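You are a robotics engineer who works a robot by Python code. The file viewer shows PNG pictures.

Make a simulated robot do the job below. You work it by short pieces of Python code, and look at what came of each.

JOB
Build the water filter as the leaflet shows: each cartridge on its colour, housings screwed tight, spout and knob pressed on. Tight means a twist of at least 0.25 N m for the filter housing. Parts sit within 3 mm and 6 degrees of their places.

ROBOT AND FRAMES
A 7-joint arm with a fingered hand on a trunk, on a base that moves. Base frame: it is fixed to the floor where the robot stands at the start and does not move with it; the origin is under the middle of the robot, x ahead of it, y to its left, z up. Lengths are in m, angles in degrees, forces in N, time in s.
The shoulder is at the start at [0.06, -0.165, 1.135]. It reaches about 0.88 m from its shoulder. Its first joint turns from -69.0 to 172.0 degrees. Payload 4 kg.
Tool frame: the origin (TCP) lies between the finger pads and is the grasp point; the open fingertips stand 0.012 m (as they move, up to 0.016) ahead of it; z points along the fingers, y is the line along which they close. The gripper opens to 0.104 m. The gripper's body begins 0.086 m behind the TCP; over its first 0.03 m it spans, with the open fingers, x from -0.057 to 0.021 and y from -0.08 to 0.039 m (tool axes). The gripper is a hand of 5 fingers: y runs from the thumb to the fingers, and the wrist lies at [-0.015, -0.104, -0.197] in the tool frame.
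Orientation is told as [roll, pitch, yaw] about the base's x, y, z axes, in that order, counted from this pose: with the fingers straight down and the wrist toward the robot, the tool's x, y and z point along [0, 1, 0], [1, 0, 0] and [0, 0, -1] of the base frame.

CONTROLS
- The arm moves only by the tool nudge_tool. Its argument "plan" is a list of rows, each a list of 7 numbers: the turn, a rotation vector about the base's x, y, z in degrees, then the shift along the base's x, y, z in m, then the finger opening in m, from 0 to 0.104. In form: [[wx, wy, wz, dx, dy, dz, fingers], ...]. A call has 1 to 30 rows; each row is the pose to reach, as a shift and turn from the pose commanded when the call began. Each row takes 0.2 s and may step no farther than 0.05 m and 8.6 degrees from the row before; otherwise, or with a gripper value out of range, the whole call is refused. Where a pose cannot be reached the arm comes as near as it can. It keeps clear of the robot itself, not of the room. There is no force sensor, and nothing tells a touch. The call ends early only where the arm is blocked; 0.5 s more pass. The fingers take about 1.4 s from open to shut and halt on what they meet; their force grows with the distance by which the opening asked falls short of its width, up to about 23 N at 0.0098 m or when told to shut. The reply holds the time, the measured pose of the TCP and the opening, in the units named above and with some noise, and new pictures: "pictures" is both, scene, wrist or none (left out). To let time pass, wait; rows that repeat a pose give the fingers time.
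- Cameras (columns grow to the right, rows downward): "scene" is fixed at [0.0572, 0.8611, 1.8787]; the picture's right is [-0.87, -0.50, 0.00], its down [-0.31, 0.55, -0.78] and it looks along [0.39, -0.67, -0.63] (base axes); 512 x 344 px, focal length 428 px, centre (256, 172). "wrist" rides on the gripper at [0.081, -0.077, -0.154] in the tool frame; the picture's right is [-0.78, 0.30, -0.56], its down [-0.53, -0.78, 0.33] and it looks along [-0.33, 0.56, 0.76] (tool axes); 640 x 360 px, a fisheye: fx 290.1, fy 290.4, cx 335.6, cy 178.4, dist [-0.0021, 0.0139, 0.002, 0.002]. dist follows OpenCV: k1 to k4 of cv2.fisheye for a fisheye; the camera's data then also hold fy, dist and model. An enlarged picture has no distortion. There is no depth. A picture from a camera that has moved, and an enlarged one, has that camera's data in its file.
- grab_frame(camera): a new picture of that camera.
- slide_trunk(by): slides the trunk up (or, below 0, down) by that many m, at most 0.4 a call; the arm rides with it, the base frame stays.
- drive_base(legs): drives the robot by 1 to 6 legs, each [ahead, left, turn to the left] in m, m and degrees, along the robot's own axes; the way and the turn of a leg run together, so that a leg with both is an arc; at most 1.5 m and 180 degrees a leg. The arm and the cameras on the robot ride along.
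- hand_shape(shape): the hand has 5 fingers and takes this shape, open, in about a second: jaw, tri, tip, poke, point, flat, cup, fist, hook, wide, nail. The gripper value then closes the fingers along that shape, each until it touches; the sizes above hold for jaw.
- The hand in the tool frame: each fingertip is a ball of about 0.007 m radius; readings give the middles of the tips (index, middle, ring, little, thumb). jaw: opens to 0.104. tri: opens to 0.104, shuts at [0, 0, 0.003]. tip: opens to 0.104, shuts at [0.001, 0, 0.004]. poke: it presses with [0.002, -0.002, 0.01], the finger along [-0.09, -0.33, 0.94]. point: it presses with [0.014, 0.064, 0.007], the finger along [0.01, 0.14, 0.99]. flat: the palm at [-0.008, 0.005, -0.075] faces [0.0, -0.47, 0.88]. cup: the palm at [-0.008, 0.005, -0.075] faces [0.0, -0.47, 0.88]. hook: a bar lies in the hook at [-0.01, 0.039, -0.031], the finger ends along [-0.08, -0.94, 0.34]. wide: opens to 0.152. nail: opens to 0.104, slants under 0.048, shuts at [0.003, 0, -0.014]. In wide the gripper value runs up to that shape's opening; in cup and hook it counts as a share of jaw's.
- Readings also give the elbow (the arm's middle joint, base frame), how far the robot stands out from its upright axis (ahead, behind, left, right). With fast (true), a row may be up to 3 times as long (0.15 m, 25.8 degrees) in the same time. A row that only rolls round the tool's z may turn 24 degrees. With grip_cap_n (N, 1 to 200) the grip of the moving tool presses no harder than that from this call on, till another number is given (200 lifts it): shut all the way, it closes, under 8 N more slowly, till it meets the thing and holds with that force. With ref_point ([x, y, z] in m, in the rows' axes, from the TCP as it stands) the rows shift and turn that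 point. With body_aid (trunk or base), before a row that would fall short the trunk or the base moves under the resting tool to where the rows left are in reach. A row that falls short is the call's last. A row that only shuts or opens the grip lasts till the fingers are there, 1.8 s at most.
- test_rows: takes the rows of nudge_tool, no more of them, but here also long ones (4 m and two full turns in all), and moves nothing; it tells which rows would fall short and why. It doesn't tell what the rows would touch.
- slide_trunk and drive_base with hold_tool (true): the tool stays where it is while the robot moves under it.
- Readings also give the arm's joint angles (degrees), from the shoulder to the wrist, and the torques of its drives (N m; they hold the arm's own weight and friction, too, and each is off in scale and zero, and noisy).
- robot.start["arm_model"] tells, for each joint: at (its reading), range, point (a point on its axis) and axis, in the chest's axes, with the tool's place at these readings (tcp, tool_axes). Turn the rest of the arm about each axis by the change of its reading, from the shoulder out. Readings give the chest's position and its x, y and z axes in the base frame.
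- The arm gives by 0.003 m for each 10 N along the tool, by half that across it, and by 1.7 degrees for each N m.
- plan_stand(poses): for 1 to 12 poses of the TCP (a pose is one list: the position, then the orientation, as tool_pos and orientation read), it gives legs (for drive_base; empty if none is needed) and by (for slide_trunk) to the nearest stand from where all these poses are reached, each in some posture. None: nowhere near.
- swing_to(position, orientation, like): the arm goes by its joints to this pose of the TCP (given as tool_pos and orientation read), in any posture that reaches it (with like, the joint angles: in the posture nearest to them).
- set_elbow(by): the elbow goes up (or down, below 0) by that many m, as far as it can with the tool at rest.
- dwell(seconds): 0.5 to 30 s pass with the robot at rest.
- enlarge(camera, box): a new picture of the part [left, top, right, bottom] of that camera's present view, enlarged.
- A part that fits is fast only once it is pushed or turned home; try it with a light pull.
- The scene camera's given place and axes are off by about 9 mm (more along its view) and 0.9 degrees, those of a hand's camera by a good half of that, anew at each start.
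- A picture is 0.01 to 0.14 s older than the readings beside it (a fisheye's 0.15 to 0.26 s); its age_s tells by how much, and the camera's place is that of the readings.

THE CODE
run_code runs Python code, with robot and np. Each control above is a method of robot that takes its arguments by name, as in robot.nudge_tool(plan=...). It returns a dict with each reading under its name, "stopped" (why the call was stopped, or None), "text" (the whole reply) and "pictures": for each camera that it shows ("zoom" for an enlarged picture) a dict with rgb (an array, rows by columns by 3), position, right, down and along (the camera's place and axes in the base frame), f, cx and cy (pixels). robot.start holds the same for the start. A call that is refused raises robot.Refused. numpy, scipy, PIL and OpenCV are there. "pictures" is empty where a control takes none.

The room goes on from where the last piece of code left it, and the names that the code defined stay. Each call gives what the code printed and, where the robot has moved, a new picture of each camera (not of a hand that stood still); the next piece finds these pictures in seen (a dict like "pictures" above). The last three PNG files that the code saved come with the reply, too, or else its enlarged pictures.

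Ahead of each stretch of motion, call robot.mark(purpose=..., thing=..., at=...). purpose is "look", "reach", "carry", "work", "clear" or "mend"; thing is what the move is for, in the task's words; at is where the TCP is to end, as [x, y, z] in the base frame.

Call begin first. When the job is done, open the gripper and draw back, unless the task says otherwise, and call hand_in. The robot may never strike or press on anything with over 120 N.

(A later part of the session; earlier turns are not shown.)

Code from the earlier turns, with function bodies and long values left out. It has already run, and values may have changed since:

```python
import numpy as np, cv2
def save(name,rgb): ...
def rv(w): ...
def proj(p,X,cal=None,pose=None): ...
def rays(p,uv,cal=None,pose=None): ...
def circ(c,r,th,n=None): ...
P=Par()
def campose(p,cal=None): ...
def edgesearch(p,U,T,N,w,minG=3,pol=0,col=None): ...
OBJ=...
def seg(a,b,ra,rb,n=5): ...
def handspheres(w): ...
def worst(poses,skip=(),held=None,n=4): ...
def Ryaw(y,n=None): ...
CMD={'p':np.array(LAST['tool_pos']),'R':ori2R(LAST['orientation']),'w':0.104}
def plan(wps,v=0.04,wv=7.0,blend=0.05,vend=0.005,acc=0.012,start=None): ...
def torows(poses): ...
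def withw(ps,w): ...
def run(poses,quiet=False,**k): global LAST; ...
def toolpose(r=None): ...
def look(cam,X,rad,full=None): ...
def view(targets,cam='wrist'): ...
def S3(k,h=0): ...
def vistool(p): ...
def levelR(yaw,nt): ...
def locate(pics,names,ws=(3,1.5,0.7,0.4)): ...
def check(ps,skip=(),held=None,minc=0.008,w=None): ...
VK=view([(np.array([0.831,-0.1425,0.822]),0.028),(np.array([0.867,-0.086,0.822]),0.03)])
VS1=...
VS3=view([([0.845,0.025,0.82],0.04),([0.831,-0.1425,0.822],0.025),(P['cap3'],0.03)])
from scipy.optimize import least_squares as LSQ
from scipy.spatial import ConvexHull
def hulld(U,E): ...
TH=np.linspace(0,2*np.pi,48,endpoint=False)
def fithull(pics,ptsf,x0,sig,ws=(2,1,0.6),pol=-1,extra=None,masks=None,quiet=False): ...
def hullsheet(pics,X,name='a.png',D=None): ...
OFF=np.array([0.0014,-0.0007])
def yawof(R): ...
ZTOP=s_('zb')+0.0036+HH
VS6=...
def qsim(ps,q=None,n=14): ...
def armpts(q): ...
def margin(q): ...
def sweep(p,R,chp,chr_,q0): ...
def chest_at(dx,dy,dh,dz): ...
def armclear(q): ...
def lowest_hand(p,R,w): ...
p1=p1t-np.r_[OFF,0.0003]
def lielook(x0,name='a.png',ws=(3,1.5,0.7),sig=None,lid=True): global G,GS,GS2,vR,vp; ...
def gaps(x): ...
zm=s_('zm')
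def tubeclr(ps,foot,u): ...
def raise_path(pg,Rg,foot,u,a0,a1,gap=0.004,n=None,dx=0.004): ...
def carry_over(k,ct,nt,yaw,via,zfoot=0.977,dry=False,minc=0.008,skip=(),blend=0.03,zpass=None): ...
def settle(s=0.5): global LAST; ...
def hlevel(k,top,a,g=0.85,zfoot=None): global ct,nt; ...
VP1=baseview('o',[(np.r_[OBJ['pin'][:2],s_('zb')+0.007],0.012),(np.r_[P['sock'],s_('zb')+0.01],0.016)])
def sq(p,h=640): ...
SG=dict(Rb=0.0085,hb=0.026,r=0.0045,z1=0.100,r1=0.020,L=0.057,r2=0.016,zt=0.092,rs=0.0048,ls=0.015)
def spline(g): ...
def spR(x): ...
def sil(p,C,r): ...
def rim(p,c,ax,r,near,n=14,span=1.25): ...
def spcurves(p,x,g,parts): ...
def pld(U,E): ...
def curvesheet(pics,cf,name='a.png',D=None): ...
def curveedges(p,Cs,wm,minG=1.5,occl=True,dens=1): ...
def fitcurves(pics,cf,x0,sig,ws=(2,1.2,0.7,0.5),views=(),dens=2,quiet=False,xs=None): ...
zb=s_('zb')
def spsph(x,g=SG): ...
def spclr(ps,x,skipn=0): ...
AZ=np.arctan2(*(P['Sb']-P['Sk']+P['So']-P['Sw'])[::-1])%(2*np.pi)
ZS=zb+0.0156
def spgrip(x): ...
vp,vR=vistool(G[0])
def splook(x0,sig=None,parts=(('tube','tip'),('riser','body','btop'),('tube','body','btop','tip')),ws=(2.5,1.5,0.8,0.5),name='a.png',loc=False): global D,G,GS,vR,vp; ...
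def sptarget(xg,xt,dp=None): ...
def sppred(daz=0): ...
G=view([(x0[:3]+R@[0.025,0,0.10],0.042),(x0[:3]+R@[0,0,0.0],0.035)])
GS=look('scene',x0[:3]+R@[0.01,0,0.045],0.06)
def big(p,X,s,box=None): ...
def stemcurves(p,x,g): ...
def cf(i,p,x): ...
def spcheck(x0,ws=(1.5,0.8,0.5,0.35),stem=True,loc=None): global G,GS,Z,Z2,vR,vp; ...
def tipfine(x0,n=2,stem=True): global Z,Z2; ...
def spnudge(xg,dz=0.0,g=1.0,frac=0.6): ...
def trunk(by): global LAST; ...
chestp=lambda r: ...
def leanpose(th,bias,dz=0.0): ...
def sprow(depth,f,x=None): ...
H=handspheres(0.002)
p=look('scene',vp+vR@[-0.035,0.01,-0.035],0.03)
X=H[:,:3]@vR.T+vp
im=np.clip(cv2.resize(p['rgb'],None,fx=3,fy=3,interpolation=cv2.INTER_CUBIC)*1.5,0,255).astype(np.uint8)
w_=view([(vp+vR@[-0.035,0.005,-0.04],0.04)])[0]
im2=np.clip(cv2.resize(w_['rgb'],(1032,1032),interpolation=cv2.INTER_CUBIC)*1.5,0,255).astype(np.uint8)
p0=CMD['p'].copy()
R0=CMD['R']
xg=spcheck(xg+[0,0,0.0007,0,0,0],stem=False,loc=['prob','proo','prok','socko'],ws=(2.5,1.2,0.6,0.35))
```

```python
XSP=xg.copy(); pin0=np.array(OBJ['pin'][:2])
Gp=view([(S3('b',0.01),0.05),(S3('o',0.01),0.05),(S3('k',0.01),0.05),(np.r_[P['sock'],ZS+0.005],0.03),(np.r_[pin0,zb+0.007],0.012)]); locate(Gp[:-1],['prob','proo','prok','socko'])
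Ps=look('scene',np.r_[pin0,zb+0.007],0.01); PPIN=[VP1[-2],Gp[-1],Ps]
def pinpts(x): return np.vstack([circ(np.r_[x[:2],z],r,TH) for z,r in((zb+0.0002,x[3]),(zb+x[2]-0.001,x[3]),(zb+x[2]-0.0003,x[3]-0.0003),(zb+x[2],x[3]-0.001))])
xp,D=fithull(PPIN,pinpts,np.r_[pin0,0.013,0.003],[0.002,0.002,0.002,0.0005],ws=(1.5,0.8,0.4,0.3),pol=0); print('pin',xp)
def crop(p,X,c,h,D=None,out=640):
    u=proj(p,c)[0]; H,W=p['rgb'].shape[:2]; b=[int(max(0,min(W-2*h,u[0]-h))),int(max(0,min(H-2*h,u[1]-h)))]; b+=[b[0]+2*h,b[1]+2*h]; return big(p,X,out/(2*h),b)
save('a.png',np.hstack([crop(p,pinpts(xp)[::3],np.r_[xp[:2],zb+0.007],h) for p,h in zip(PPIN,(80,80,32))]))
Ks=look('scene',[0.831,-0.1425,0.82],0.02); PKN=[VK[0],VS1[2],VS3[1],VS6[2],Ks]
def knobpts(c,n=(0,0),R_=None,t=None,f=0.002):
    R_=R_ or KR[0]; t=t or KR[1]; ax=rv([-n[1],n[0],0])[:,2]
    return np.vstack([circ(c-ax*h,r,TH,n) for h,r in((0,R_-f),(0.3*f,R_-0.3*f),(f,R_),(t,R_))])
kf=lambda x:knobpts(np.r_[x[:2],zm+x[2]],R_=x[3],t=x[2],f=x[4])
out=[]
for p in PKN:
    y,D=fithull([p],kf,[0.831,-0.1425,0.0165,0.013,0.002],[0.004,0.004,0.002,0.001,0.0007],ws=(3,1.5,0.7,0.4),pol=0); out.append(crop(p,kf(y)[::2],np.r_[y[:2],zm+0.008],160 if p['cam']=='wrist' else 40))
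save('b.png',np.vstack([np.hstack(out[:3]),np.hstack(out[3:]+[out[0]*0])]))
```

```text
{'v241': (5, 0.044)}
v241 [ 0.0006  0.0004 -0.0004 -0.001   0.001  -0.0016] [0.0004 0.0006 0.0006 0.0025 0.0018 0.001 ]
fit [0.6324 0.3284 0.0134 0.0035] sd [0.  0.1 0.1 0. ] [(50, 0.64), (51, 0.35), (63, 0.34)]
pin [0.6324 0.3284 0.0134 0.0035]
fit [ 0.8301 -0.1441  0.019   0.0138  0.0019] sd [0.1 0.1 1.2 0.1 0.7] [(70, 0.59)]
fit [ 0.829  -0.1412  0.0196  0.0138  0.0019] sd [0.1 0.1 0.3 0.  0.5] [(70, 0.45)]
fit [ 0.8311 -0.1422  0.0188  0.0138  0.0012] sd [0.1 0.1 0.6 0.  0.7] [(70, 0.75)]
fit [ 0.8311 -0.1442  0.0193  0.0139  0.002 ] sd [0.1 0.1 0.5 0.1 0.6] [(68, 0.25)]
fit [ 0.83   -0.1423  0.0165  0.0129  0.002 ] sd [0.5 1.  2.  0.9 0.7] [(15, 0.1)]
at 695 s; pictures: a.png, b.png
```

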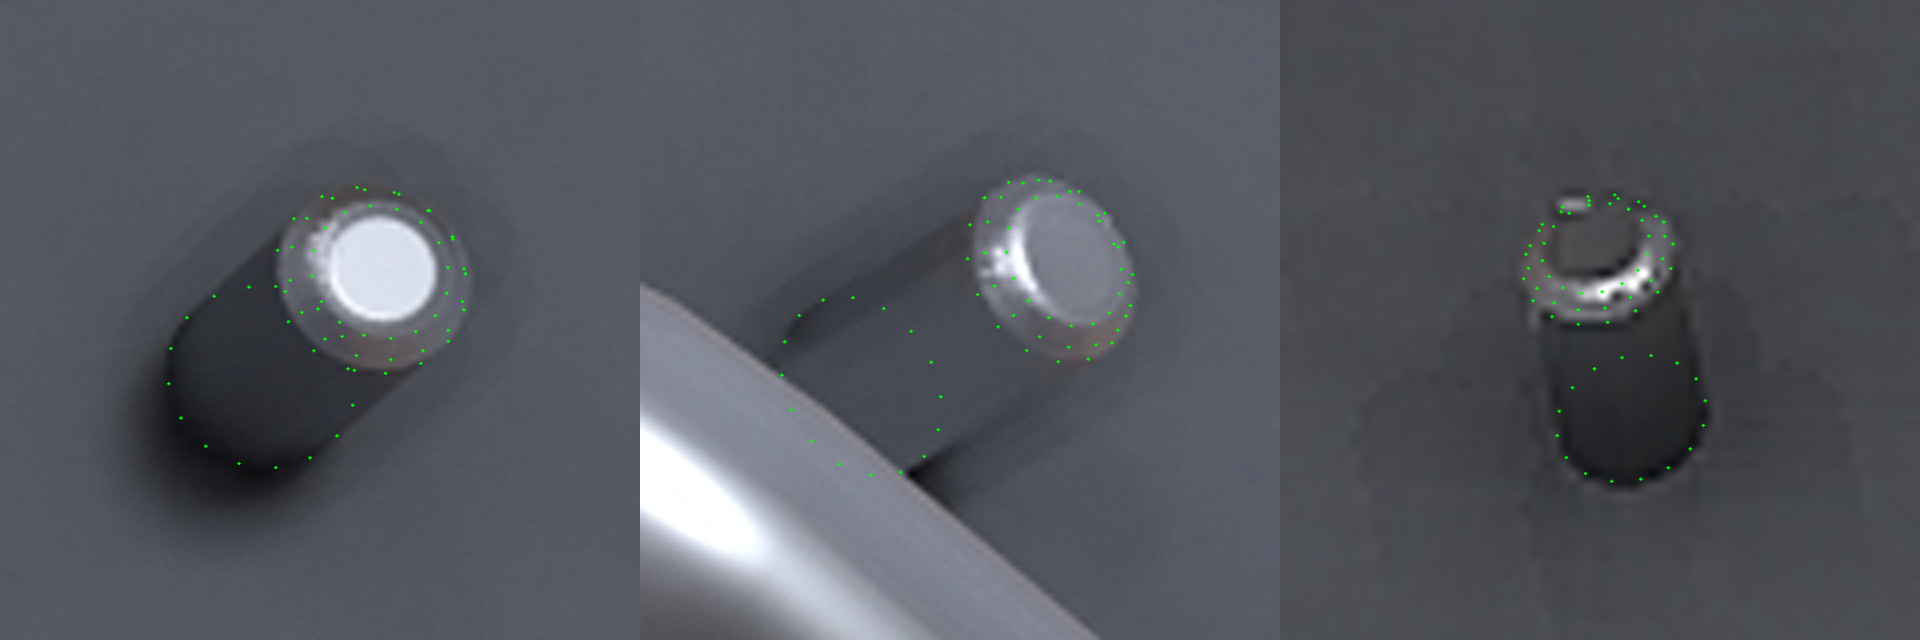

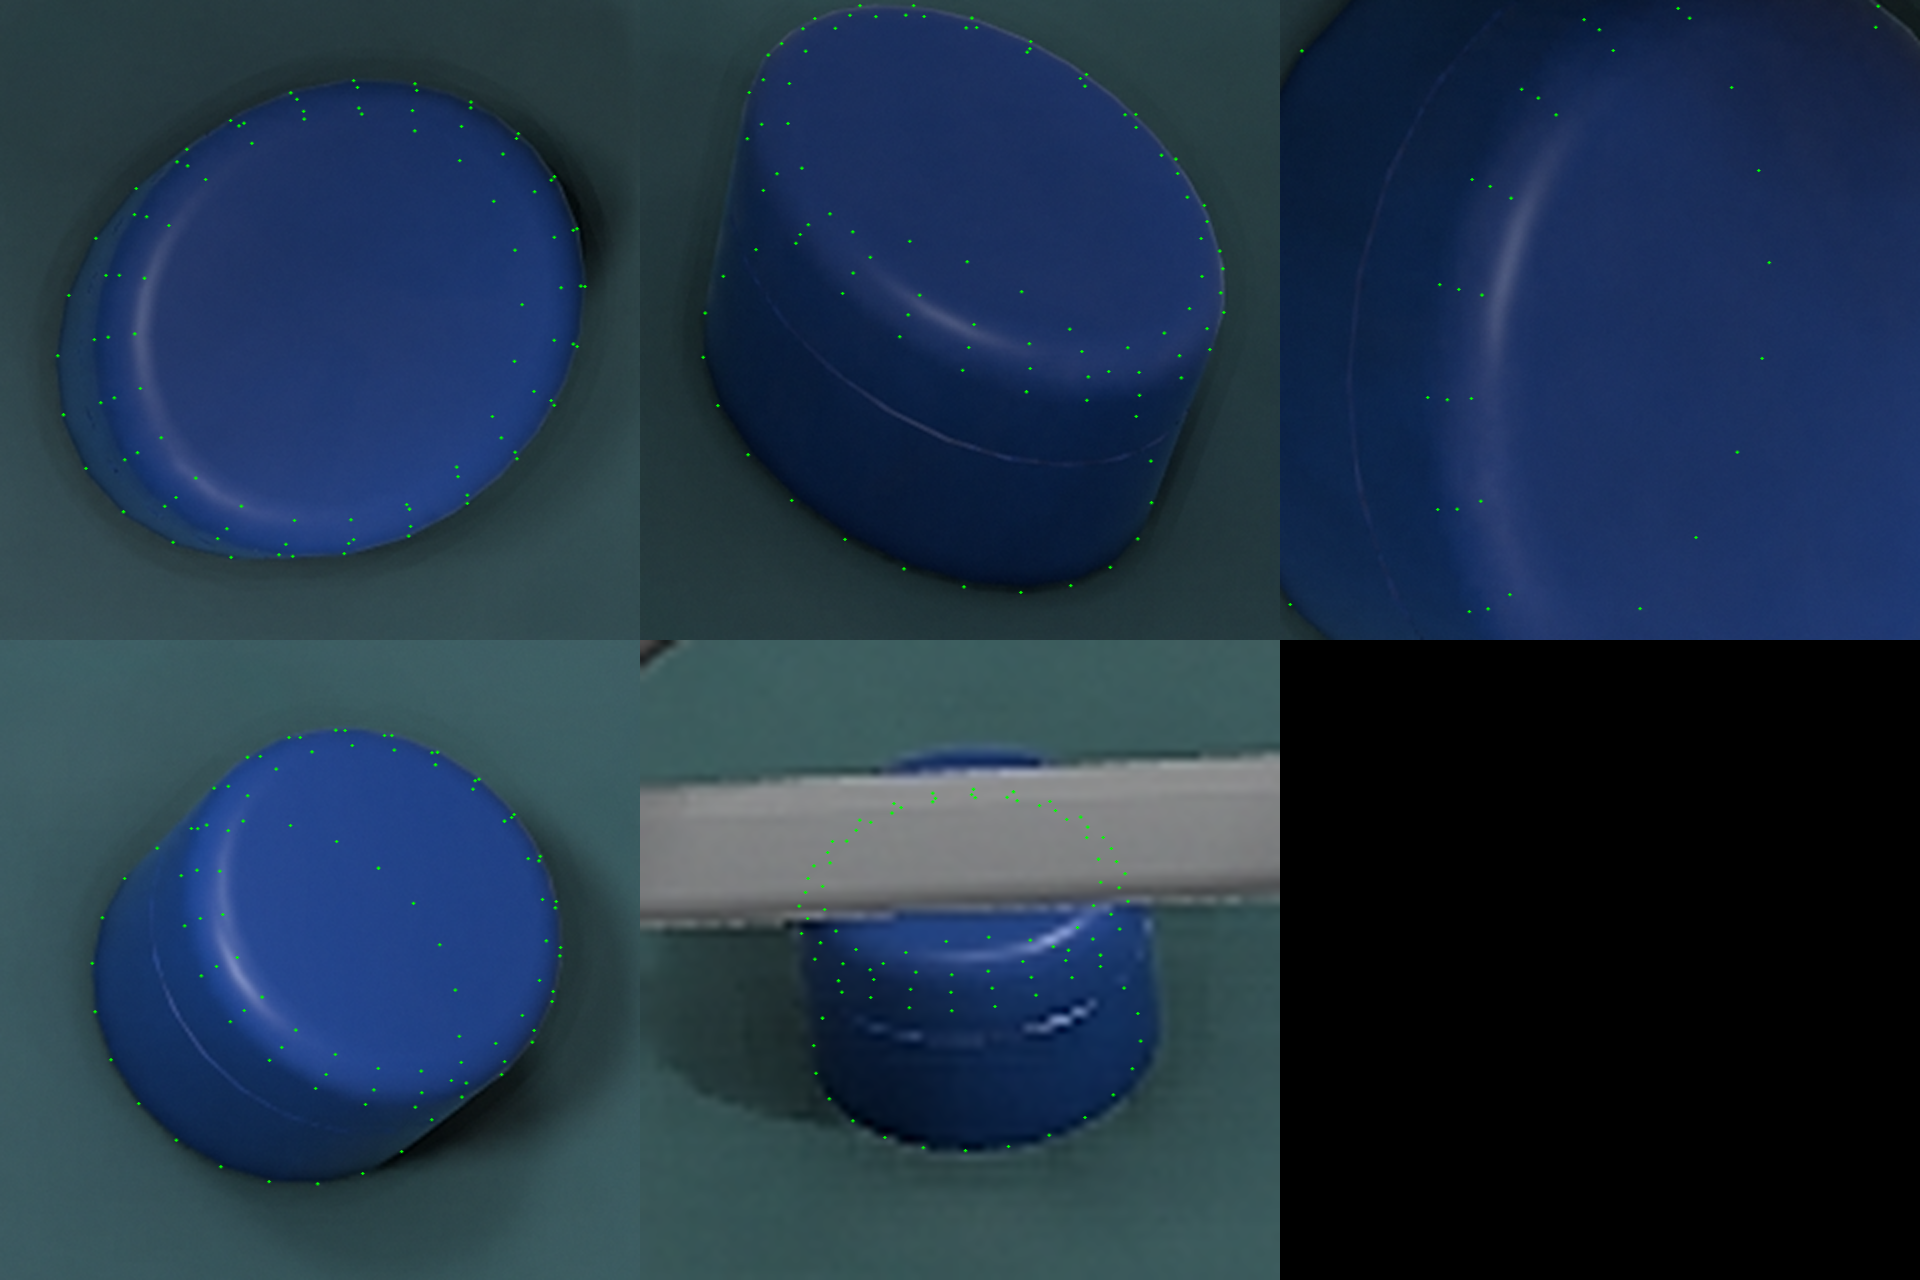

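```python
KR=[0.0139,0.0195]; PIN=xp[:2].copy(); KNOB=np.array([0.8303,-0.143]); OBJ['pin']=[*PIN,0.0035,zb+0.0135]; OBJ['knob']=[*KNOB,0.014,zm+0.0195]
SS=spsph(XSP)
for j,i in enumerate([0,16,19,21,23,25,27,29,32,36]): OBJ['sp%d'%j]=[SS[i,0],SS[i,1],0.009 if i==0 else 0.0048,(SS[15,2] if i==0 else SS[i,2])+0.0045]
_hs=handspheres
def handspheres(w):
    S=_hs(w); y=w/2+0.007
    for o,x,dy in((0,0.009,0),(10,-0.009,0.003)):
        S[o:o+5]=[(x,y,.0035,.0075),(x*1.1,y+.011,-.008,.008),(x*1.15,.78*y+.0185+dy,-.02,.0085),(x*1.2,.55*y+.026+dy,-.032,.009),(x*1.2,.45*y+.026+dy,-.042,.009)]
        S[o+5:o+10]=seg((x*1.2,.4*y+.026+dy,-.048),(x*1.15,.03,-.085),.009,.012)
    return S
def Rknob(yaw): return Ryaw(yaw)@rv([np.radians(-2),0,0])@rv([0,np.radians(4),0])
print(Rknob(-52)[:,2])
KT=np.array([0,-0.001,-0.0052])  # knob top centre in the tool frame
for yaw in(-45,-50,-55):
    R=Rknob(yaw); p=np.r_[PIN,zb+0.001+KR[1]]-R@KT; q=qsim([(p+[0,0,0.14],Rknob(30),0),(p+[0,0,0.12],Rknob(-20),0),(p+[0,0,0.06],R,0),(p+[0,0,0.02],R,0),(p,R,0)])
    print(yaw,[worst([(p,R,w)],skip=['pin'],n=2) for w in(0.022,0.040)],q.round()[2:].tolist())
```

```text
[ 0.0764  0.0155 -0.997 ]
-45 [[('Ho', (0.0049, 0, 3)), ('sp4', (0.0429, 0, 45))], [('Ho', (0.0042, 0, 3)), ('Hb', (0.0411, 0, 13))]] [[88.0, 7.0, -105.0, 98.0, 70.0, -111.0, 162.0, 0.0], [85.0, 6.0, -109.0, 95.0, 67.0, -107.0, 163.0, 0.0], [83.0, 5.0, -110.0, 93.0, 65.0, -106.0, 163.0, 0.0]]
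-50 [[('Ho', (0.0079, 0, 3)), ('sp5', (0.0455, 0, 45))], [('Ho', (0.0077, 0, 3)), ('Hb', (0.0429, 0, 13))]] [[87.0, 6.0, -105.0, 95.0, 72.0, -112.0, 165.0, 0.0], [84.0, 5.0, -109.0, 93.0, 70.0, -108.0, 166.0, 0.0], [83.0, 4.0, -110.0, 91.0, 68.0, -106.0, 166.0, 0.0]]
-55 [[('Ho', (0.011, 0, 3)), ('Hb', (0.0478, 0, 3))], [('Ho', (0.0113, 0, 3)), ('Hb', (0.0429, 0, 3))]] [[87.0, 5.0, -104.0, 93.0, 75.0, -113.0, 169.0, 0.0], [84.0, 4.0, -109.0, 90.0, 73.0, -109.0, 169.0, 0.0], [83.0, 3.0, -110.0, 89.0, 72.0, -107.0, 170.0, 0.0]]
at 695 s; pictures: none, as the robot has not moved
```

```python
def Rknob(yaw): return Ryaw(yaw)@rv([np.radians(-1),0,0])@rv([0,np.radians(2),0])
YK=22; Rg=Rknob(YK); pg=np.r_[KNOB,zm+KR[1]]-Rg@KT-np.r_[0.0006,-0.0007,0]; ph=pg+[0,0,0.0]
p0=CMD['p']-[0,0,0.0018]; R0=CMD['R']
wps=[(np.r_[p0[:2],1.02],R0),(np.r_[0.75,0.02,0.99],Rknob(62)),(np.r_[pg[:2],0.885],Rg),(pg,Rg)]
ps=plan(wps,blend=[0.022,0.08,0.035],v=0.046,wv=8.0,acc=0.012,vend=0.003,start=(p0,R0))
psR=[(p,R,0.04 if i<3 else 0.056) for i,(p,R) in enumerate(ps)]
Q=qsim(psR); print(Q.min(0).round(),Q.max(0).round()); check(psR,skip=['knob']+['sp%d'%j for j in range(10)],minc=0.003); print([c[0] for c in spclr([(p0,R0,0.04)]+psR[:6],XSP)],worst(psR[-3:],n=1))
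def knobcarry(pg,Rg,ct,yaw=-52,gap=0.006,R1=None):
    R1=Rknob(yaw) if R1 is None else R1; pa=np.r_[PIN,zb+0.0135+gap+KR[1]]-R1@ct-np.r_[OFF,0.0003]
    wps=[(pg+[0,0,0.05],Rg),(np.r_[0.735,0.04,0.99],Rknob(5)),(np.r_[0.635,0.2,1.03],Rknob(-18)),(np.r_[0.612,0.312,1.005],Rknob(-36)),(np.r_[pa[:2]+[-0.012,0],0.925],R1),(pa+[0,0,0.012],R1),(pa,R1)]
    return withw(plan(wps,blend=[0.025,0.08,0.05,0.04,0.03,0.008],v=0.044,wv=7,acc=0.009,vend=0.003,start=(pg,Rg)),0.0)
pc=knobcarry(pg,Rg,KT); Q2=qsim(pc,Q[-1]); print(len(pc),Q2.min(0).round(),Q2.max(0).round())
heldk=np.array([[*(KT+[0,0,0.01]),0.017]])
for (p,R,_),q in zip(pc,Q2): print(p.round(3),round(yawof(R)),q[:7].round(),worst([(p,R,0.022)],held=heldk,skip=['knob'],n=1),armclear(q[:7]))
print(robot.test_rows(plan=torows(psR[::4]+[psR[-1]]+pc[1::2]+[pc[-1]]))['text'][:600])
```

```text
[  64.   57. -115.   94.   75.  -49.  -33.    0.] [103.  95. -98. 120. 109. -18.  19.   0.]
18 rows; clear [('Hb', (0.0154, 0, 31)), ('Ho', (0.0515, 0, 12)), ('ledge', (0.0841, 14, 54))] wrist dist 0.363..0.476 every row is in reach
[0.0146, 0.0148, 0.0149, 0.0288, 0.0316, 0.0567, 0.0889] [('knob', (0.0104, 2, 21))]
23 [  63.    1. -117.   91.   46. -113.   17.    0.] [101.  94. -76. 138.  85. -20. 168.   4.]
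[ 0.831 -0.142  0.836] 22 [ 63.  90. -95.  95.  76. -20.  19.] [('ledge', (0.0885, 0, 54))] ('knob', 0.17)
[ 0.831 -0.142  0.853] 22 [ 63.  91. -93.  96.  77. -22.  17.] [('ledge', (0.0845, 0, 54))] ('knob', 0.186)
[ 0.827 -0.134  0.878] 21 [ 64.  93. -90. 100.  75. -26.  21.] [('ledge', (0.0876, 0, 54))] ('knob', 0.208)
[ 0.813 -0.109  0.897] 19 [ 64.  94. -88. 107.  65. -32.  34.] [('ledge', (0.1024, 0, 54))] ('knob', 0.229)
[ 0.796 -0.076  0.918] 16 [ 65.  94. -85. 115.  56. -40.  48.] [('ledge', (0.1218, 0, 54))] ('knob', 0.255)
[ 0.778 -0.042  0.939] 13 [ 66.  93. -83. 122.  51. -49.  58.] [('ledge', (0.1407, 0, 13))] ('knob', 0.286)
[ 0.761 -0.009  0.959] 10 [ 68.  90. -80. 128.  48. -59.  67.] [('ledge', (0.1585, 0, 13))] ('sp4', 0.263)
[0.742 0.025 0.977] 6 [ 69.  85. -78. 133.  47. -71.  76.] [('Hb', (0.1684, 0, 67))] ('sp6', 0.239)
[0.722 0.06  0.992] 2 [ 71.  77. -76. 136.  46. -83.  85.] [('Hb', (0.1323, 0, 67))] ('sp7', 0.218)
[0.7   0.095 1.004] -3 [ 74.  68. -76. 138.  47. -96.  95.] [('Hb', (0.0991, 0, 67))] ('sp7', 0.203)
[0.678 0.131 1.013] -8 [  77.   57.  -77.  138.   49. -108.  106.] [('Hb', (0.0717, 0, 0))] ('sp7', 0.194)
[0.656 0.167 1.021] -13 [  86.   46.  -85.  136.   56. -113.  120.] [('sp3', (0.0444, 0, 67))] ('sp7', 0.195)
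[0.638 0.205 1.025] -19 [  96.   35.  -95.  132.   65. -113.  136.] [('sp4', (0.0223, 0, 67))] ('sp7', 0.199)
[0.626 0.246 1.02 ] -25 [  99.   25.  -99.  124.   72. -112.  146.] [('sp4', (0.0252, 0, 67))] ('sp7', 0.199)
[0.617 0.286 1.01 ] -32 [ 101.   15. -102.  115.   78. -111.  154.] [('sp4', (0.0467, 0, 10))] ('sp7', 0.199)
[0.615 0.31  0.99 ] -38 [ 101.    9. -106.  107.   81. -108.  159.] [('Ho', (0.0329, 0, 1))] ('sp7', 0.193)
[0.616 0.32  0.965] -44 [ 100.    6. -109.  102.   83. -106.  164.] [('Ho', (0.0241, 0, 2))] ('sp7', 0.18)
[0.618 0.325 0.941] -49 [  98.    4. -112.   98.   85. -104.  167.] [('Ho', (0.0201, 0, 3))] ('Ho', 0.163)
[0.623 0.328 0.918] -52 [  96.    2. -114.   95.   85. -102.  168.] [('Ho', (0.0166, 0, 3))] ('Ho', 0.142)
[0.628 0.328 0.9  ] -52 [  95.    2. -116.   93.   83. -101.  168.] [('Ho', (0.0122, 0, 3))] ('Ho', 0.126)
[0.631 0.328 0.887] -52 [  93.    2. -117.   91.   82. -100.  168.] [('Ho', (0.0092, 0, 3))] ('Ho', 0.115)
[0.632 0.328 0.879] -52 [  92.    1. -117.   91.   81. -100.  168.] [('pin', (0.0011, 0, 67))] ('Ho', 0.109)
[0.632 0.328 0.876] -52 [  91.    2. -116.   91.   80. -100.  168.] [('pin', (-0.0018, 0, 67))] ('Ho', 0.107)
every row is in reach
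fingertips at the last pose, as now bent (base frame): [[0.642, 0.329, 0.872], [0.629, 0.319, 0.872], [0.608, 0.316, 0.94], [0.597, 0.309, 0.944], [0.627, 0.334, 0.873]]
at 695 s; pictures: scene, wrist
```

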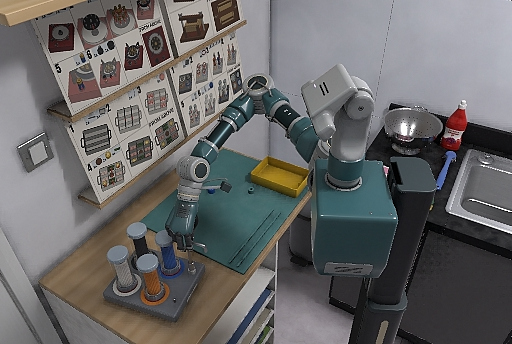

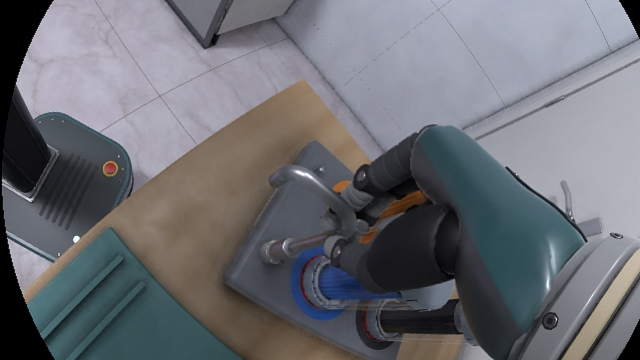

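```python
robot.mark(purpose='clear',thing='spout',at=list(map(float,np.r_[p0[:2],1.0])))
run([(p0,R0,0.0),(p0,R0,0.04)],quiet=True,grip_cap_n=12); print(LAST['fingertips'])
robot.mark(purpose='reach',thing='knob',at=list(map(float,pg)))
r=run(psR); settle(); print(LAST['fingertips'])
def knoblook(c,n=(0,0),sig=(0.003,0.003,0.001,0.003,0.003),name='a.png',ws=(3,1.5,0.7,0.4),scene=True,free=False):
    global G,GS,vp,vR
    G=view([(np.array(c)-[0,0,0.01],0.024)]); vp,vR=vistool(G[0]); GS=look('scene',np.array(c)-[0,0,0.01],0.02)
    kf=lambda x:knobpts(x[:3],x[3:5])
    x,D=fithull(G,kf,np.r_[c,n],sig,ws=ws,pol=0); nn=rv([-x[4],x[3],0])[:,2]
    print('top',x[:3].round(4),'tilt',np.degrees(x[3:]).round(1),'in tool',(vR.T@(x[:3]-vp)*1000).round(1),'axis',(vR.T@nn).round(3),'true-cmd',((vp-CMD['p'])*1000).round(1))
    hullsheet(G+[GS],kf(x),name,D=D); return x
xk=knoblook(np.r_[KNOB,zm+KR[1]])
```

```text
[[0.0082, 0.027, 0.0039], [-0.0091, 0.0272, 0.0026], [-0.0244, -0.007, -0.0561], [-0.0363, -0.0075, -0.0621], [0.0002, -0.0275, 0.0027]]
t 701.0 pos [0.8309, -0.142, 0.8264] ori [2.2, -1.0, 22.3] w 0.0546 stopped None
  q [94.3, 89.1, -127.6, 95.1, 73.2, -19.4, 21.3] tq [5.38, -2.81, 7.17, -0.11, -0.14, 0.62, 0.01]
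  err mm [ 0.3 -0.3 -0.5] deg [0.19 0.08 0.3 ] elbow [0.5016, -0.3238, 1.2008]
t 701.5 pos [0.8309, -0.1421, 0.8264] ori [2.0, -1.0, 22.3] w 0.0546 stopped None
  q [94.3, 89.1, -127.6, 95.2, 73.2, -19.4, 21.3] tq [5.65, -1.57, 7.09, 0.08, -0.03, 0.57, -0.06]
[[0.0078, 0.0346, 0.0043], [-0.0092, 0.0342, 0.0044], [-0.0244, -0.007, -0.0561], [-0.0363, -0.0075, -0.0621], [-0.0002, -0.0359, 0.0026]]
fit [ 0.8305 -0.1442  0.8305 -0.0002  0.0002] sd [0.2 0.1 0.3 3.  2.8] [(70, 0.48)]
top [ 0.8305 -0.1442  0.8305] tilt [-0.  0.] in tool [-0.9 -1.3 -4.8] axis [ 0.036  0.018 -0.999] true-cmd [ 0.7 -1.  -1.2]
at 702 s; pictures: scene, wrist, a.png
```

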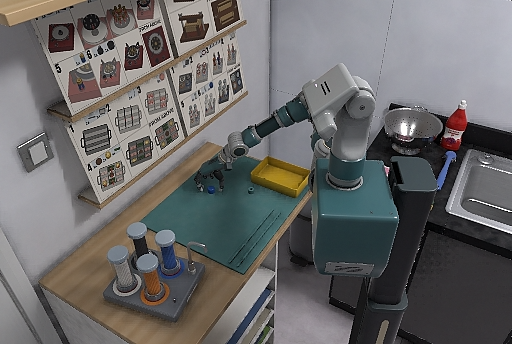

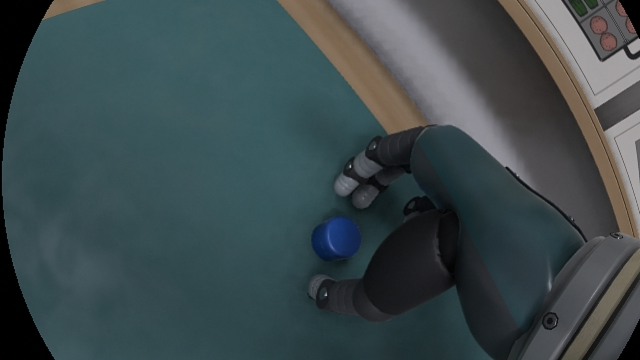

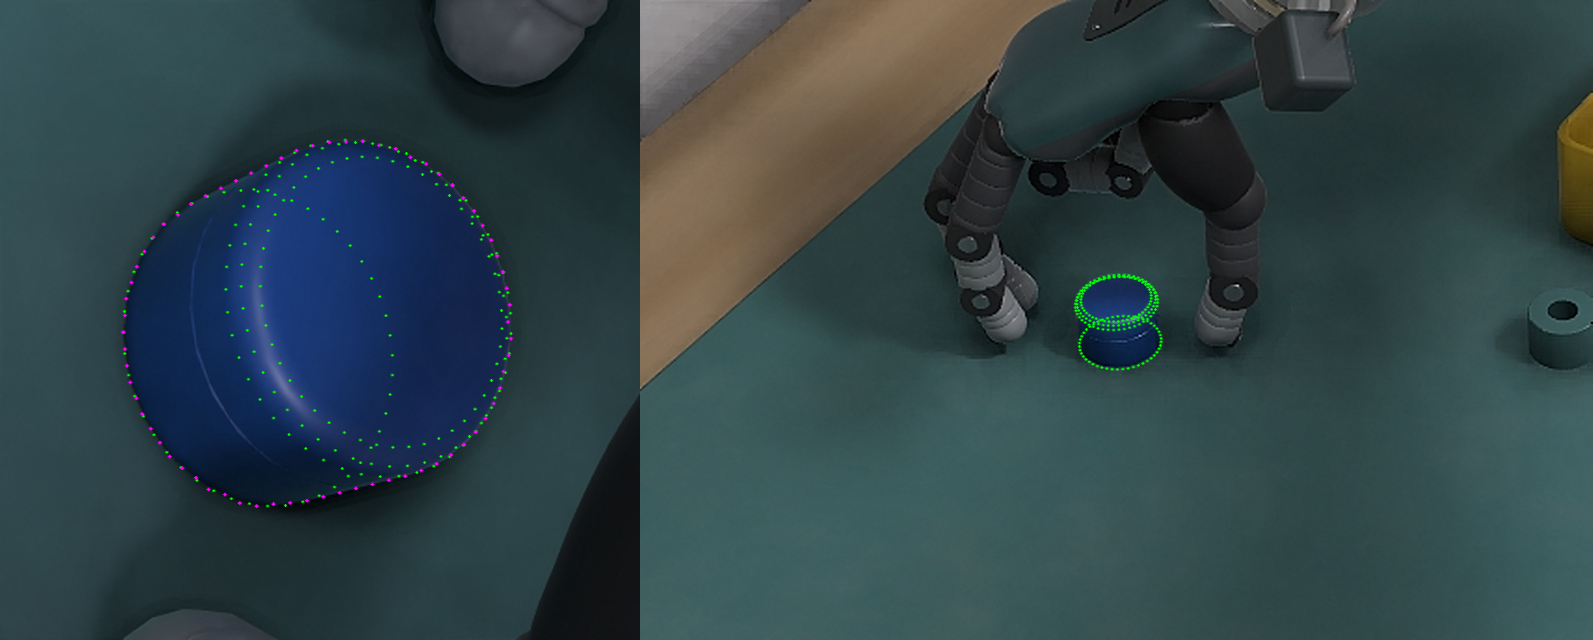

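```python
kf=lambda x:knobpts(np.r_[x[:2],zm+x[2]],R_=x[3],t=x[2],f=x[4])
for p in(G[0],GS):
    y,D=fithull([p],kf,[0.8305,-0.1435,0.0195,0.0138,0.002],[0.004,0.004,0.002,0.001,0.0007],ws=(1.5,0.7,0.4),pol=0); print((y[2:]*1000).round(2))
KR[:]=[0.0138,0.0194]
xk=knoblook(xk)
p1=CMD['p'].copy(); run([(p1,CMD['R'],0.034)],quiet=True,grip_cap_n=12)
r=run([(p1,CMD['R'],0.0)],grip_cap_n=7); settle(); print(LAST['fingertips'])
xk=knoblook(xk[:3],sig=(0.003,0.003,0.0006,0.02,0.02))
```

```text
fit [ 0.8296 -0.1438  0.0193  0.0138  0.0021] sd [0.1 0.1 0.4 0.1 0.5] [(70, 0.48)]
[19.33 13.79  2.14]
fit [ 0.8296 -0.143   0.0195  0.0134  0.002 ] sd [0.2 0.3 0.6 0.2 0.7] [(67, 0.07)]
[19.49 13.44  1.98]
Traceback (most recent call last):
  File "code270", line 5, in <module>
    xk=knoblook(xk)
  File "code269", line 7, in knoblook
    G=view([(np.array(c)-[0,0,0.01],0.024)]); vp,vR=vistool(G[0]); GS=look('scene',np.array(c)-[0,0,0.01],0.02)
             ~~~~~~~~~~~^~~~~~~~~~~
ValueError: operands could not be broadcast together with shapes (5,) (3,)
at 702 s; pictures: none, as the robot has not moved
```

```python
xk=knoblook(xk[:3])
p1=CMD['p'].copy(); run([(p1,CMD['R'],0.034)],quiet=True,grip_cap_n=12)
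r=run([(p1,CMD['R'],0.0)],grip_cap_n=7); settle(); print(LAST['fingertips'])
xk=knoblook(xk[:3],sig=(0.003,0.003,0.0006,0.02,0.02))
```

```text
fit [ 0.8298 -0.144   0.8315 -0.      0.0002] sd [0.2 0.1 0.3 3.  2.8] [(70, 0.42)]
top [ 0.8298 -0.144   0.8315] tilt [-0.  0.] in tool [-0.3 -1.8 -5.8] axis [ 0.036  0.018 -0.999] true-cmd [ 0.7 -1.  -1.2]
t 704.1 pos [0.8309, -0.1421, 0.8266] ori [2.0, -1.0, 22.3] w 0.0197 stopped None
  q [94.4, 89.1, -127.6, 95.2, 73.2, -19.4, 21.3] tq [5.08, -2.63, 6.98, -0.08, -0.04, 0.56, -0.02]
  err mm [ 0.3 -0.4 -0.3] deg [-0.  -0.   0.3] elbow [0.5016, -0.3238, 1.2008]
t 704.6 pos [0.8309, -0.1421, 0.8267] ori [2.0, -1.0, 22.3] w 0.0194 stopped None
  q [94.4, 89.1, -127.6, 95.2, 73.2, -19.4, 21.3] tq [5.27, -2.09, 6.94, 0.21, -0.01, 0.52, -0.02]
[[0.0092, 0.0152, 0.0042], [-0.0089, 0.0176, 0.0044], [-0.025, -0.0063, -0.063], [-0.0357, -0.0068, -0.0678], [0.0001, -0.018, 0.0032]]
fit [ 0.832  -0.1431  0.8312  0.001  -0.0001] sd [ 0.4  0.3  0.5 19.5 16.3] [(28, 0.68)]
top [ 0.832  -0.1431  0.8312] tilt [ 0.1 -0. ] in tool [-0.4  0.5 -5.2] axis [ 0.035  0.02  -0.999] true-cmd [ 0.8 -1.  -0.9]
at 705 s; pictures: scene, wrist, a.png
```

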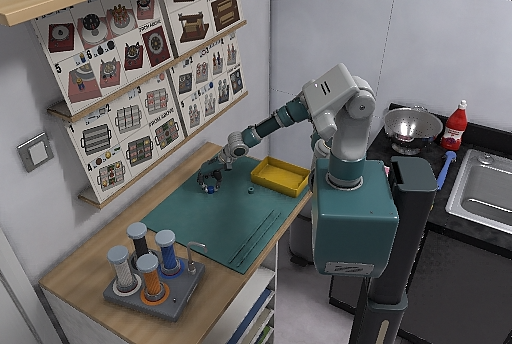

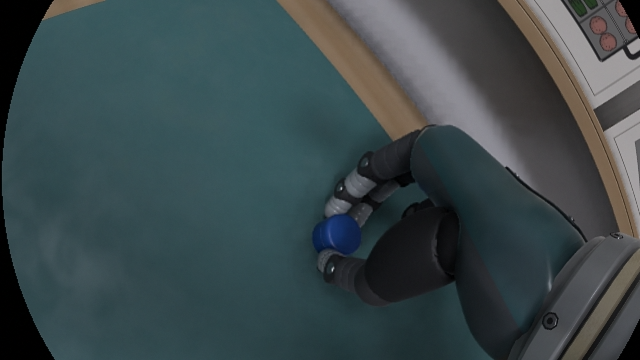

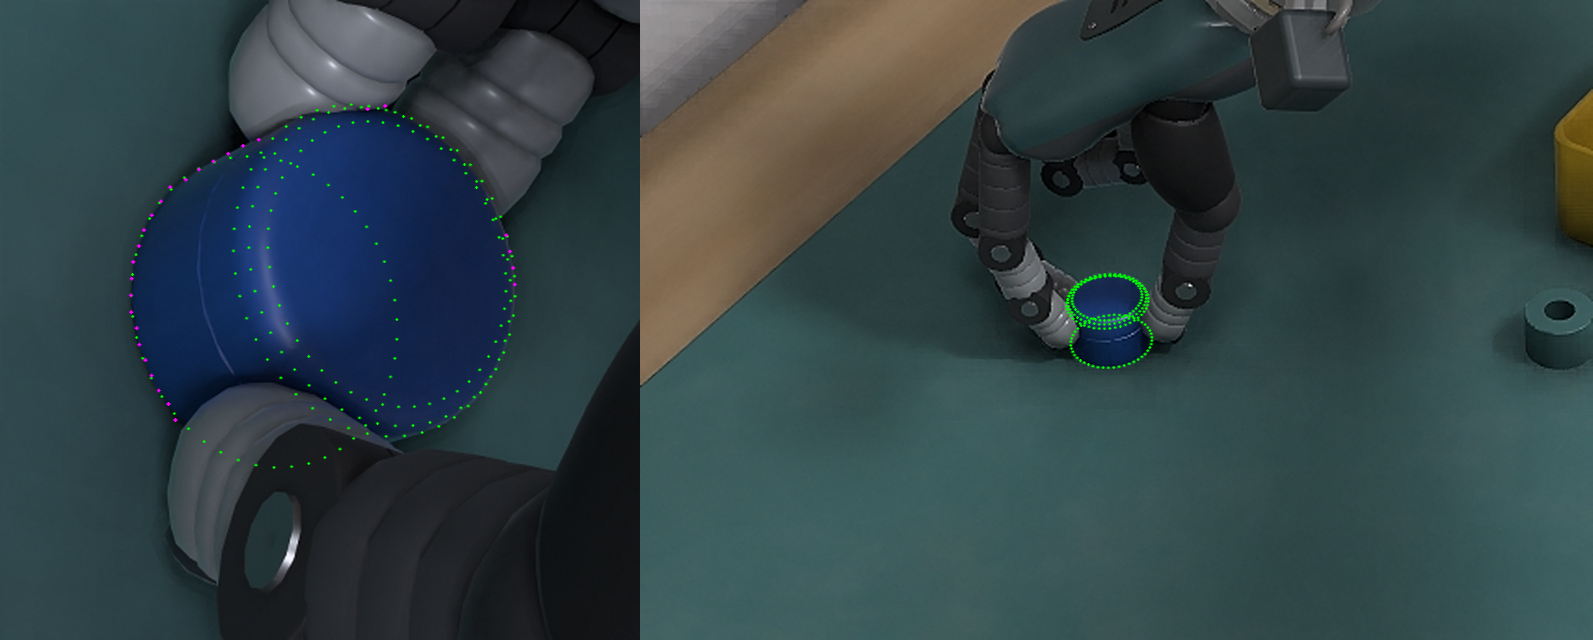

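```python
def blueedges(p,X,w,n=110,minG=3):
    U=proj(p,X); h=ConvexHull(U); V=U[h.vertices]; V=np.vstack([V,V[:1]]); s=np.r_[0,np.cumsum(np.linalg.norm(np.diff(V,axis=0),axis=1))]
    ss=np.linspace(0,s[-1],n,endpoint=False); g=lambda t:np.c_[np.interp(t%s[-1],s,V[:,0]),np.interp(t%s[-1],s,V[:,1])]
    Q=g(ss); Tn=g(ss+s[-1]/200)-g(ss-s[-1]/200); Tn/=np.linalg.norm(Tn,axis=1)[:,None]; N=np.c_[Tn[:,1],-Tn[:,0]]; N*=np.sign(((Q-V.mean(0))*N).sum(1))[:,None]
    E=edgesearch(p,Q,Tn,N,w,minG,col=[0.5,0.5,-1])
    tp,tR,wd=p['tool']; S=handspheres(wd); S=S[20:30] if p['cam']=='wrist' else S
    Y=S[:,:3]@tR.T+tp; o,d=rays(p,E); Y=Y-o; t=d@Y.T; d2=(Y**2).sum(1)[None]-t**2
    return E[~((d2<(S[:,3]+0.001)**2)&(t<np.linalg.norm(X.mean(0)-o)+0.004)).any(1)]
def knobfit(pics,x0,sig,ws=(2,1,0.5,0.3),name='a.png',extra=()):
    x0=np.array(x0,float); x=x0.copy(); sig=np.array(sig,float); kf=lambda x:knobpts(x[:3],x[3:5])
    for w in ws:
        D=[]
        for p in pics:
            sc=p['f']/np.linalg.norm(x[:3]-campose(p)[0]); D.append((p,blueedges(p,kf(x),max(1.5,w*1e-3*sc)),max(0.5,0.0001*sc)))
        f=lambda x:np.concatenate([hulld(proj(p,kf(x)),E)/s*0.5 for p,E,s in D if len(E)]+[(x-x0)/sig])
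        s=LSQ(f,x,x_scale=sig,loss='cauchy'); x=s.x
    sd=np.sqrt(np.diag(np.linalg.inv(s.jac.T@s.jac))); nn=rv([-x[4],x[3],0])[:,2]
    print('top',x[:3].round(4),'tilt',np.degrees(x[3:]).round(1),'sd',(sd*1000).round(1),[len(E) for _,E,_ in D],'in tool',(vR.T@(x[:3]-vp)*1000).round(2),'axis',(vR.T@nn).round(3),'true-cmd',((vp-CMD['p'])*1000).round(1))
    hullsheet(list(pics)+list(extra),kf(x)[np.r_[0:48,144:192]],name,D=D); return x
xk=knobfit(G,np.r_[xk[:3],0,0],[0.003]*3+[0.05]*2,extra=[GS]); xk=knobfit(G,np.r_[xk[:3],0,0],[0.003]*3+[0.003]*2,extra=[GS])
ct=vR.T@(xk[:3]-vp); nt=vR.T@rv([-xk[4],xk[3],0])[:,2]; CT0,NT0=ct.copy(),nt.copy()
pg=CMD['p'].copy(); Rg=CMD['R']; R1=levelR(-52,nt); pa=np.r_[PIN,zb+0.0135+0.007+KR[1]]-R1@ct-np.r_[OFF,0.0003]
wps=[(pg+[0,0,0.05],Rg),(np.r_[0.76,0.05,1.0],Rknob(14)),(np.r_[0.68,0.22,1.035],Rknob(0)),(np.r_[0.612,0.315,1.02],Rknob(-22)),(np.r_[pa[:2]+[-0.016,0],0.93],Rknob(-47)),(pa+[-0.002,0,0.016],R1),(pa,R1)]
pc=withw(plan(wps,blend=[0.025,0.08,0.05,0.035,0.03,0.008],v=0.044,wv=7,acc=0.009,vend=0.003),0.0); Q2=qsim(pc)
for (p,R,_),q in zip(pc,Q2): print(p.round(3),round(yawof(R)),q.round(),worst([(p,R,0.022)],held=heldk,skip=['knob','pin'],n=1))
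check(pc,held=heldk,skip=['knob','pin'],w=0.022,minc=0.004)
```

```text
top [ 0.8322 -0.1434  0.83  ] tilt [-2.   0.3] sd [ 0.7  0.2  0.5 38.8 12.6] [63] in tool [-0.73  0.62 -4.11] axis [ 0.053 -0.012 -0.999] true-cmd [ 0.8 -1.  -0.9]
top [ 0.8328 -0.1435  0.8298] tilt [-0. -0.] sd [0.3 0.1 0.4 3.  2.8] [60] in tool [-1.04  1.07 -3.9 ] axis [ 0.036  0.019 -0.999] true-cmd [ 0.8 -1.  -0.9]
[ 0.831 -0.142  0.836] 22 [  89.   90. -122.   95.   76.  -20.   19.    0.] [('ledge', (0.0885, 0, 54))]
[ 0.831 -0.142  0.853] 22 [  87.   91. -117.   96.   77.  -23.   17.    0.] [('ledge', (0.0845, 0, 54))]
[ 0.828 -0.134  0.878] 22 [  86.   93. -111.  100.   76.  -28.   19.    0.] [('ledge', (0.0863, 0, 54))]
[ 0.818 -0.108  0.898] 21 [  85.   94. -107.  106.   68.  -33.   29.    0.] [('ledge', (0.0965, 0, 54))]
[ 0.806 -0.074  0.92 ] 19 [  85.   93. -103.  112.   61.  -39.   39.    0.] [('ledge', (0.11, 0, 54))]
[ 0.793 -0.04   0.943] 18 [ 85.  92. -99. 118.  57. -47.  48.   0.] [('ledge', (0.1235, 0, 54))]
[ 0.78  -0.005  0.964] 16 [ 85.  89. -96. 123.  54. -54.  56.   0.] [('ledge', (0.1371, 0, 54))]
[0.766 0.03  0.984] 14 [ 86.  84. -93. 127.  53. -62.  63.   0.] [('ledge', (0.1521, 0, 54))]
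[0.751 0.067 0.999] 12 [ 86.  78. -90. 130.  52. -71.  72.   0.] [('Hb', (0.1291, 0, 67))]
[0.734 0.105 1.011] 9 [ 87.  71. -89. 132.  51. -80.  81.   0.] [('Hb', (0.0917, 0, 67))]
[0.716 0.143 1.019] 6 [ 88.  62. -88. 132.  52. -88.  90.   0.] [('Hb', (0.0576, 0, 67))]
[0.698 0.181 1.027] 3 [ 90.  53. -88. 131.  53. -96.  99.   0.] [('Hb', (0.0351, 0, 67))]
[0.679 0.218 1.031] -1 [  92.   43.  -89.  129.   55. -103.  109.    0.] [('Hb', (0.0309, 0, 67))]
[0.656 0.253 1.03 ] -8 [  93.   32.  -92.  125.   59. -108.  121.    0.] [('Hb', (0.0386, 0, 67))]
[0.635 0.283 1.025] -15 [  96.   23.  -95.  120.   65. -111.  133.    0.] [('Ho', (0.047, 0, 0))]
[0.619 0.306 1.016] -21 [  98.   16.  -98.  115.   70. -111.  143.    0.] [('Ho', (0.041, 0, 0))]
[0.614 0.318 0.997] -28 [  98.   11. -102.  111.   74. -110.  150.    0.] [('Ho', (0.0319, 0, 1))]
[0.614 0.323 0.975] -34 [  98.    8. -106.  106.   77. -108.  156.    0.] [('Ho', (0.0231, 0, 1))]
[0.614 0.326 0.955] -40 [  98.    6. -108.  103.   79. -106.  161.    0.] [('Ho', (0.0197, 0, 3))]
[0.616 0.329 0.937] -45 [  96.    4. -111.   99.   81. -105.  164.    0.] [('Ho', (0.0183, 0, 3))]
[0.62  0.33  0.919] -48 [  95.    3. -113.   96.   82. -104.  166.    0.] [('Ho', (0.0162, 0, 3))]
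[0.626 0.331 0.902] -51 [  93.    2. -114.   93.   82. -102.  167.    0.] [('Ho', (0.0119, 0, 3))]
[0.63  0.331 0.889] -52 [  92.    2. -115.   91.   81. -102.  168.    0.] [('Ho', (0.0093, 0, 3))]
[0.631 0.331 0.881] -52 [  91.    2. -115.   91.   80. -101.  167.    0.] [('Ho', (0.0084, 0, 3))]
[0.631 0.331 0.878] -52 [  91.    2. -115.   90.   80. -101.  167.    0.] [('Ho', (0.0081, 0, 3))]
25 rows; clear [('Ho', (0.0081, 24, 3)), ('Hb', (0.0309, 12, 67)), ('sp3', (0.0404, 13, 67))] wrist dist 0.305..0.495 every row is in reach
at 705 s; pictures: scene, wrist, a.png
```

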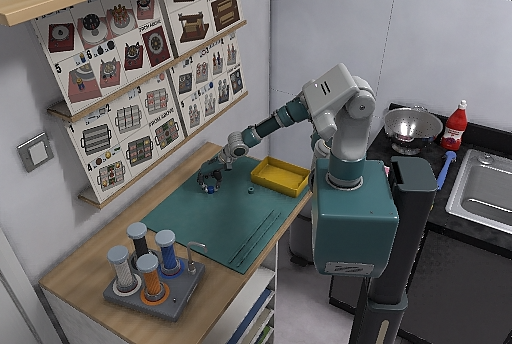

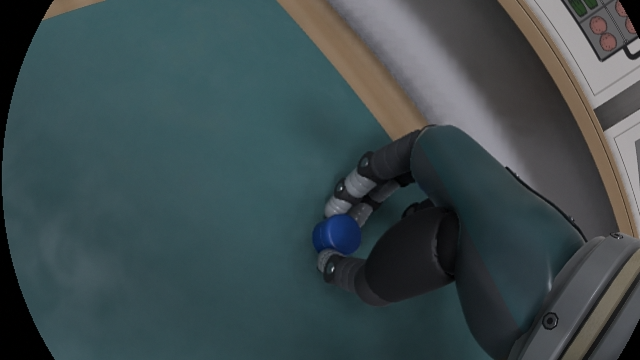

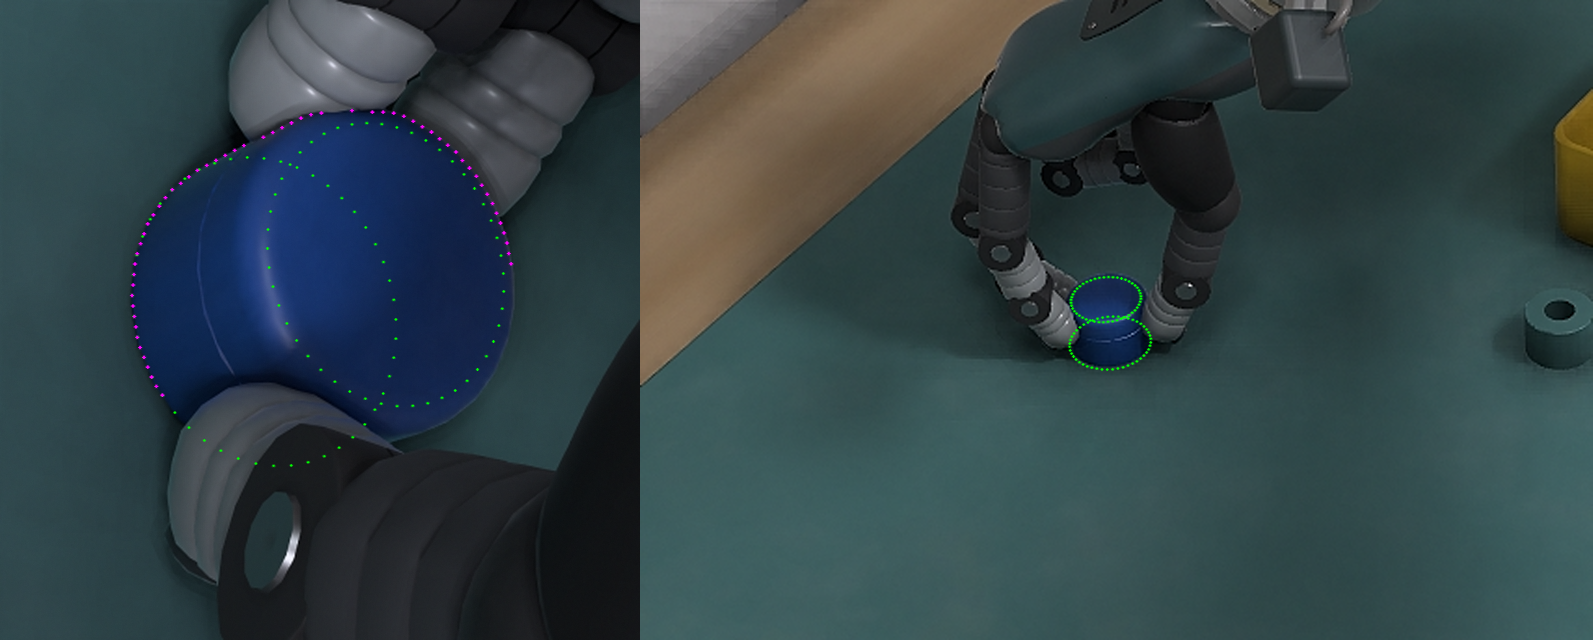

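```python
ct=np.array([-0.0005,0.0004,-0.0052])
robot.mark(purpose='carry',thing='knob',at=[float(PIN[0]),float(PIN[1]),0.857])
r=run(pc); settle(); print(LAST['fingertips'])
p,R=toolpose(); c0=p+R@ct
G=view([(S3('o',0.005),0.05),(S3('w',0.005),0.05),(S3('b',0.005),0.05),(np.r_[P['sock'],ZS],0.025),(c0-[0,0,0.02],0.03)]); GS=look('scene',c0-[0,0,0.02],0.02)
save('a.png',np.vstack([np.hstack([p['rgb'] for p in G[:3]]),np.hstack([G[3]['rgb'],G[-1]['rgb'],sq(GS)[:,156:796]])]))
```

```text
t 709.9 pos [0.6313, 0.3304, 0.8768] ori [2.0, -1.0, -52.1] w 0.0182 stopped None
  q [91.0, 1.5, -114.6, 90.3, 80.0, -102.0, 167.2] tq [13.1, 0.4, 6.28, -0.35, -0.33, -0.38, -0.02]
  err mm [ 0.  -0.2 -1. ] deg [ 0.02  0.07 -0.08] elbow [0.6394, 0.1237, 1.2057]
t 710.4 pos [0.6313, 0.3304, 0.8772] ori [2.1, -1.0, -52.0] w 0.0191 stopped None
  q [91.0, 1.5, -114.6, 90.4, 80.0, -102.0, 167.2] tq [13.31, 0.19, 6.28, -0.42, -0.22, -0.44, -0.06]
[[0.0092, 0.0152, 0.0042], [-0.0097, 0.0168, 0.004], [-0.0249, -0.0051, -0.066], [-0.0369, -0.0046, -0.0718], [0.0002, -0.0183, 0.0034]]
at 710 s; pictures: scene, wrist, a.png
```

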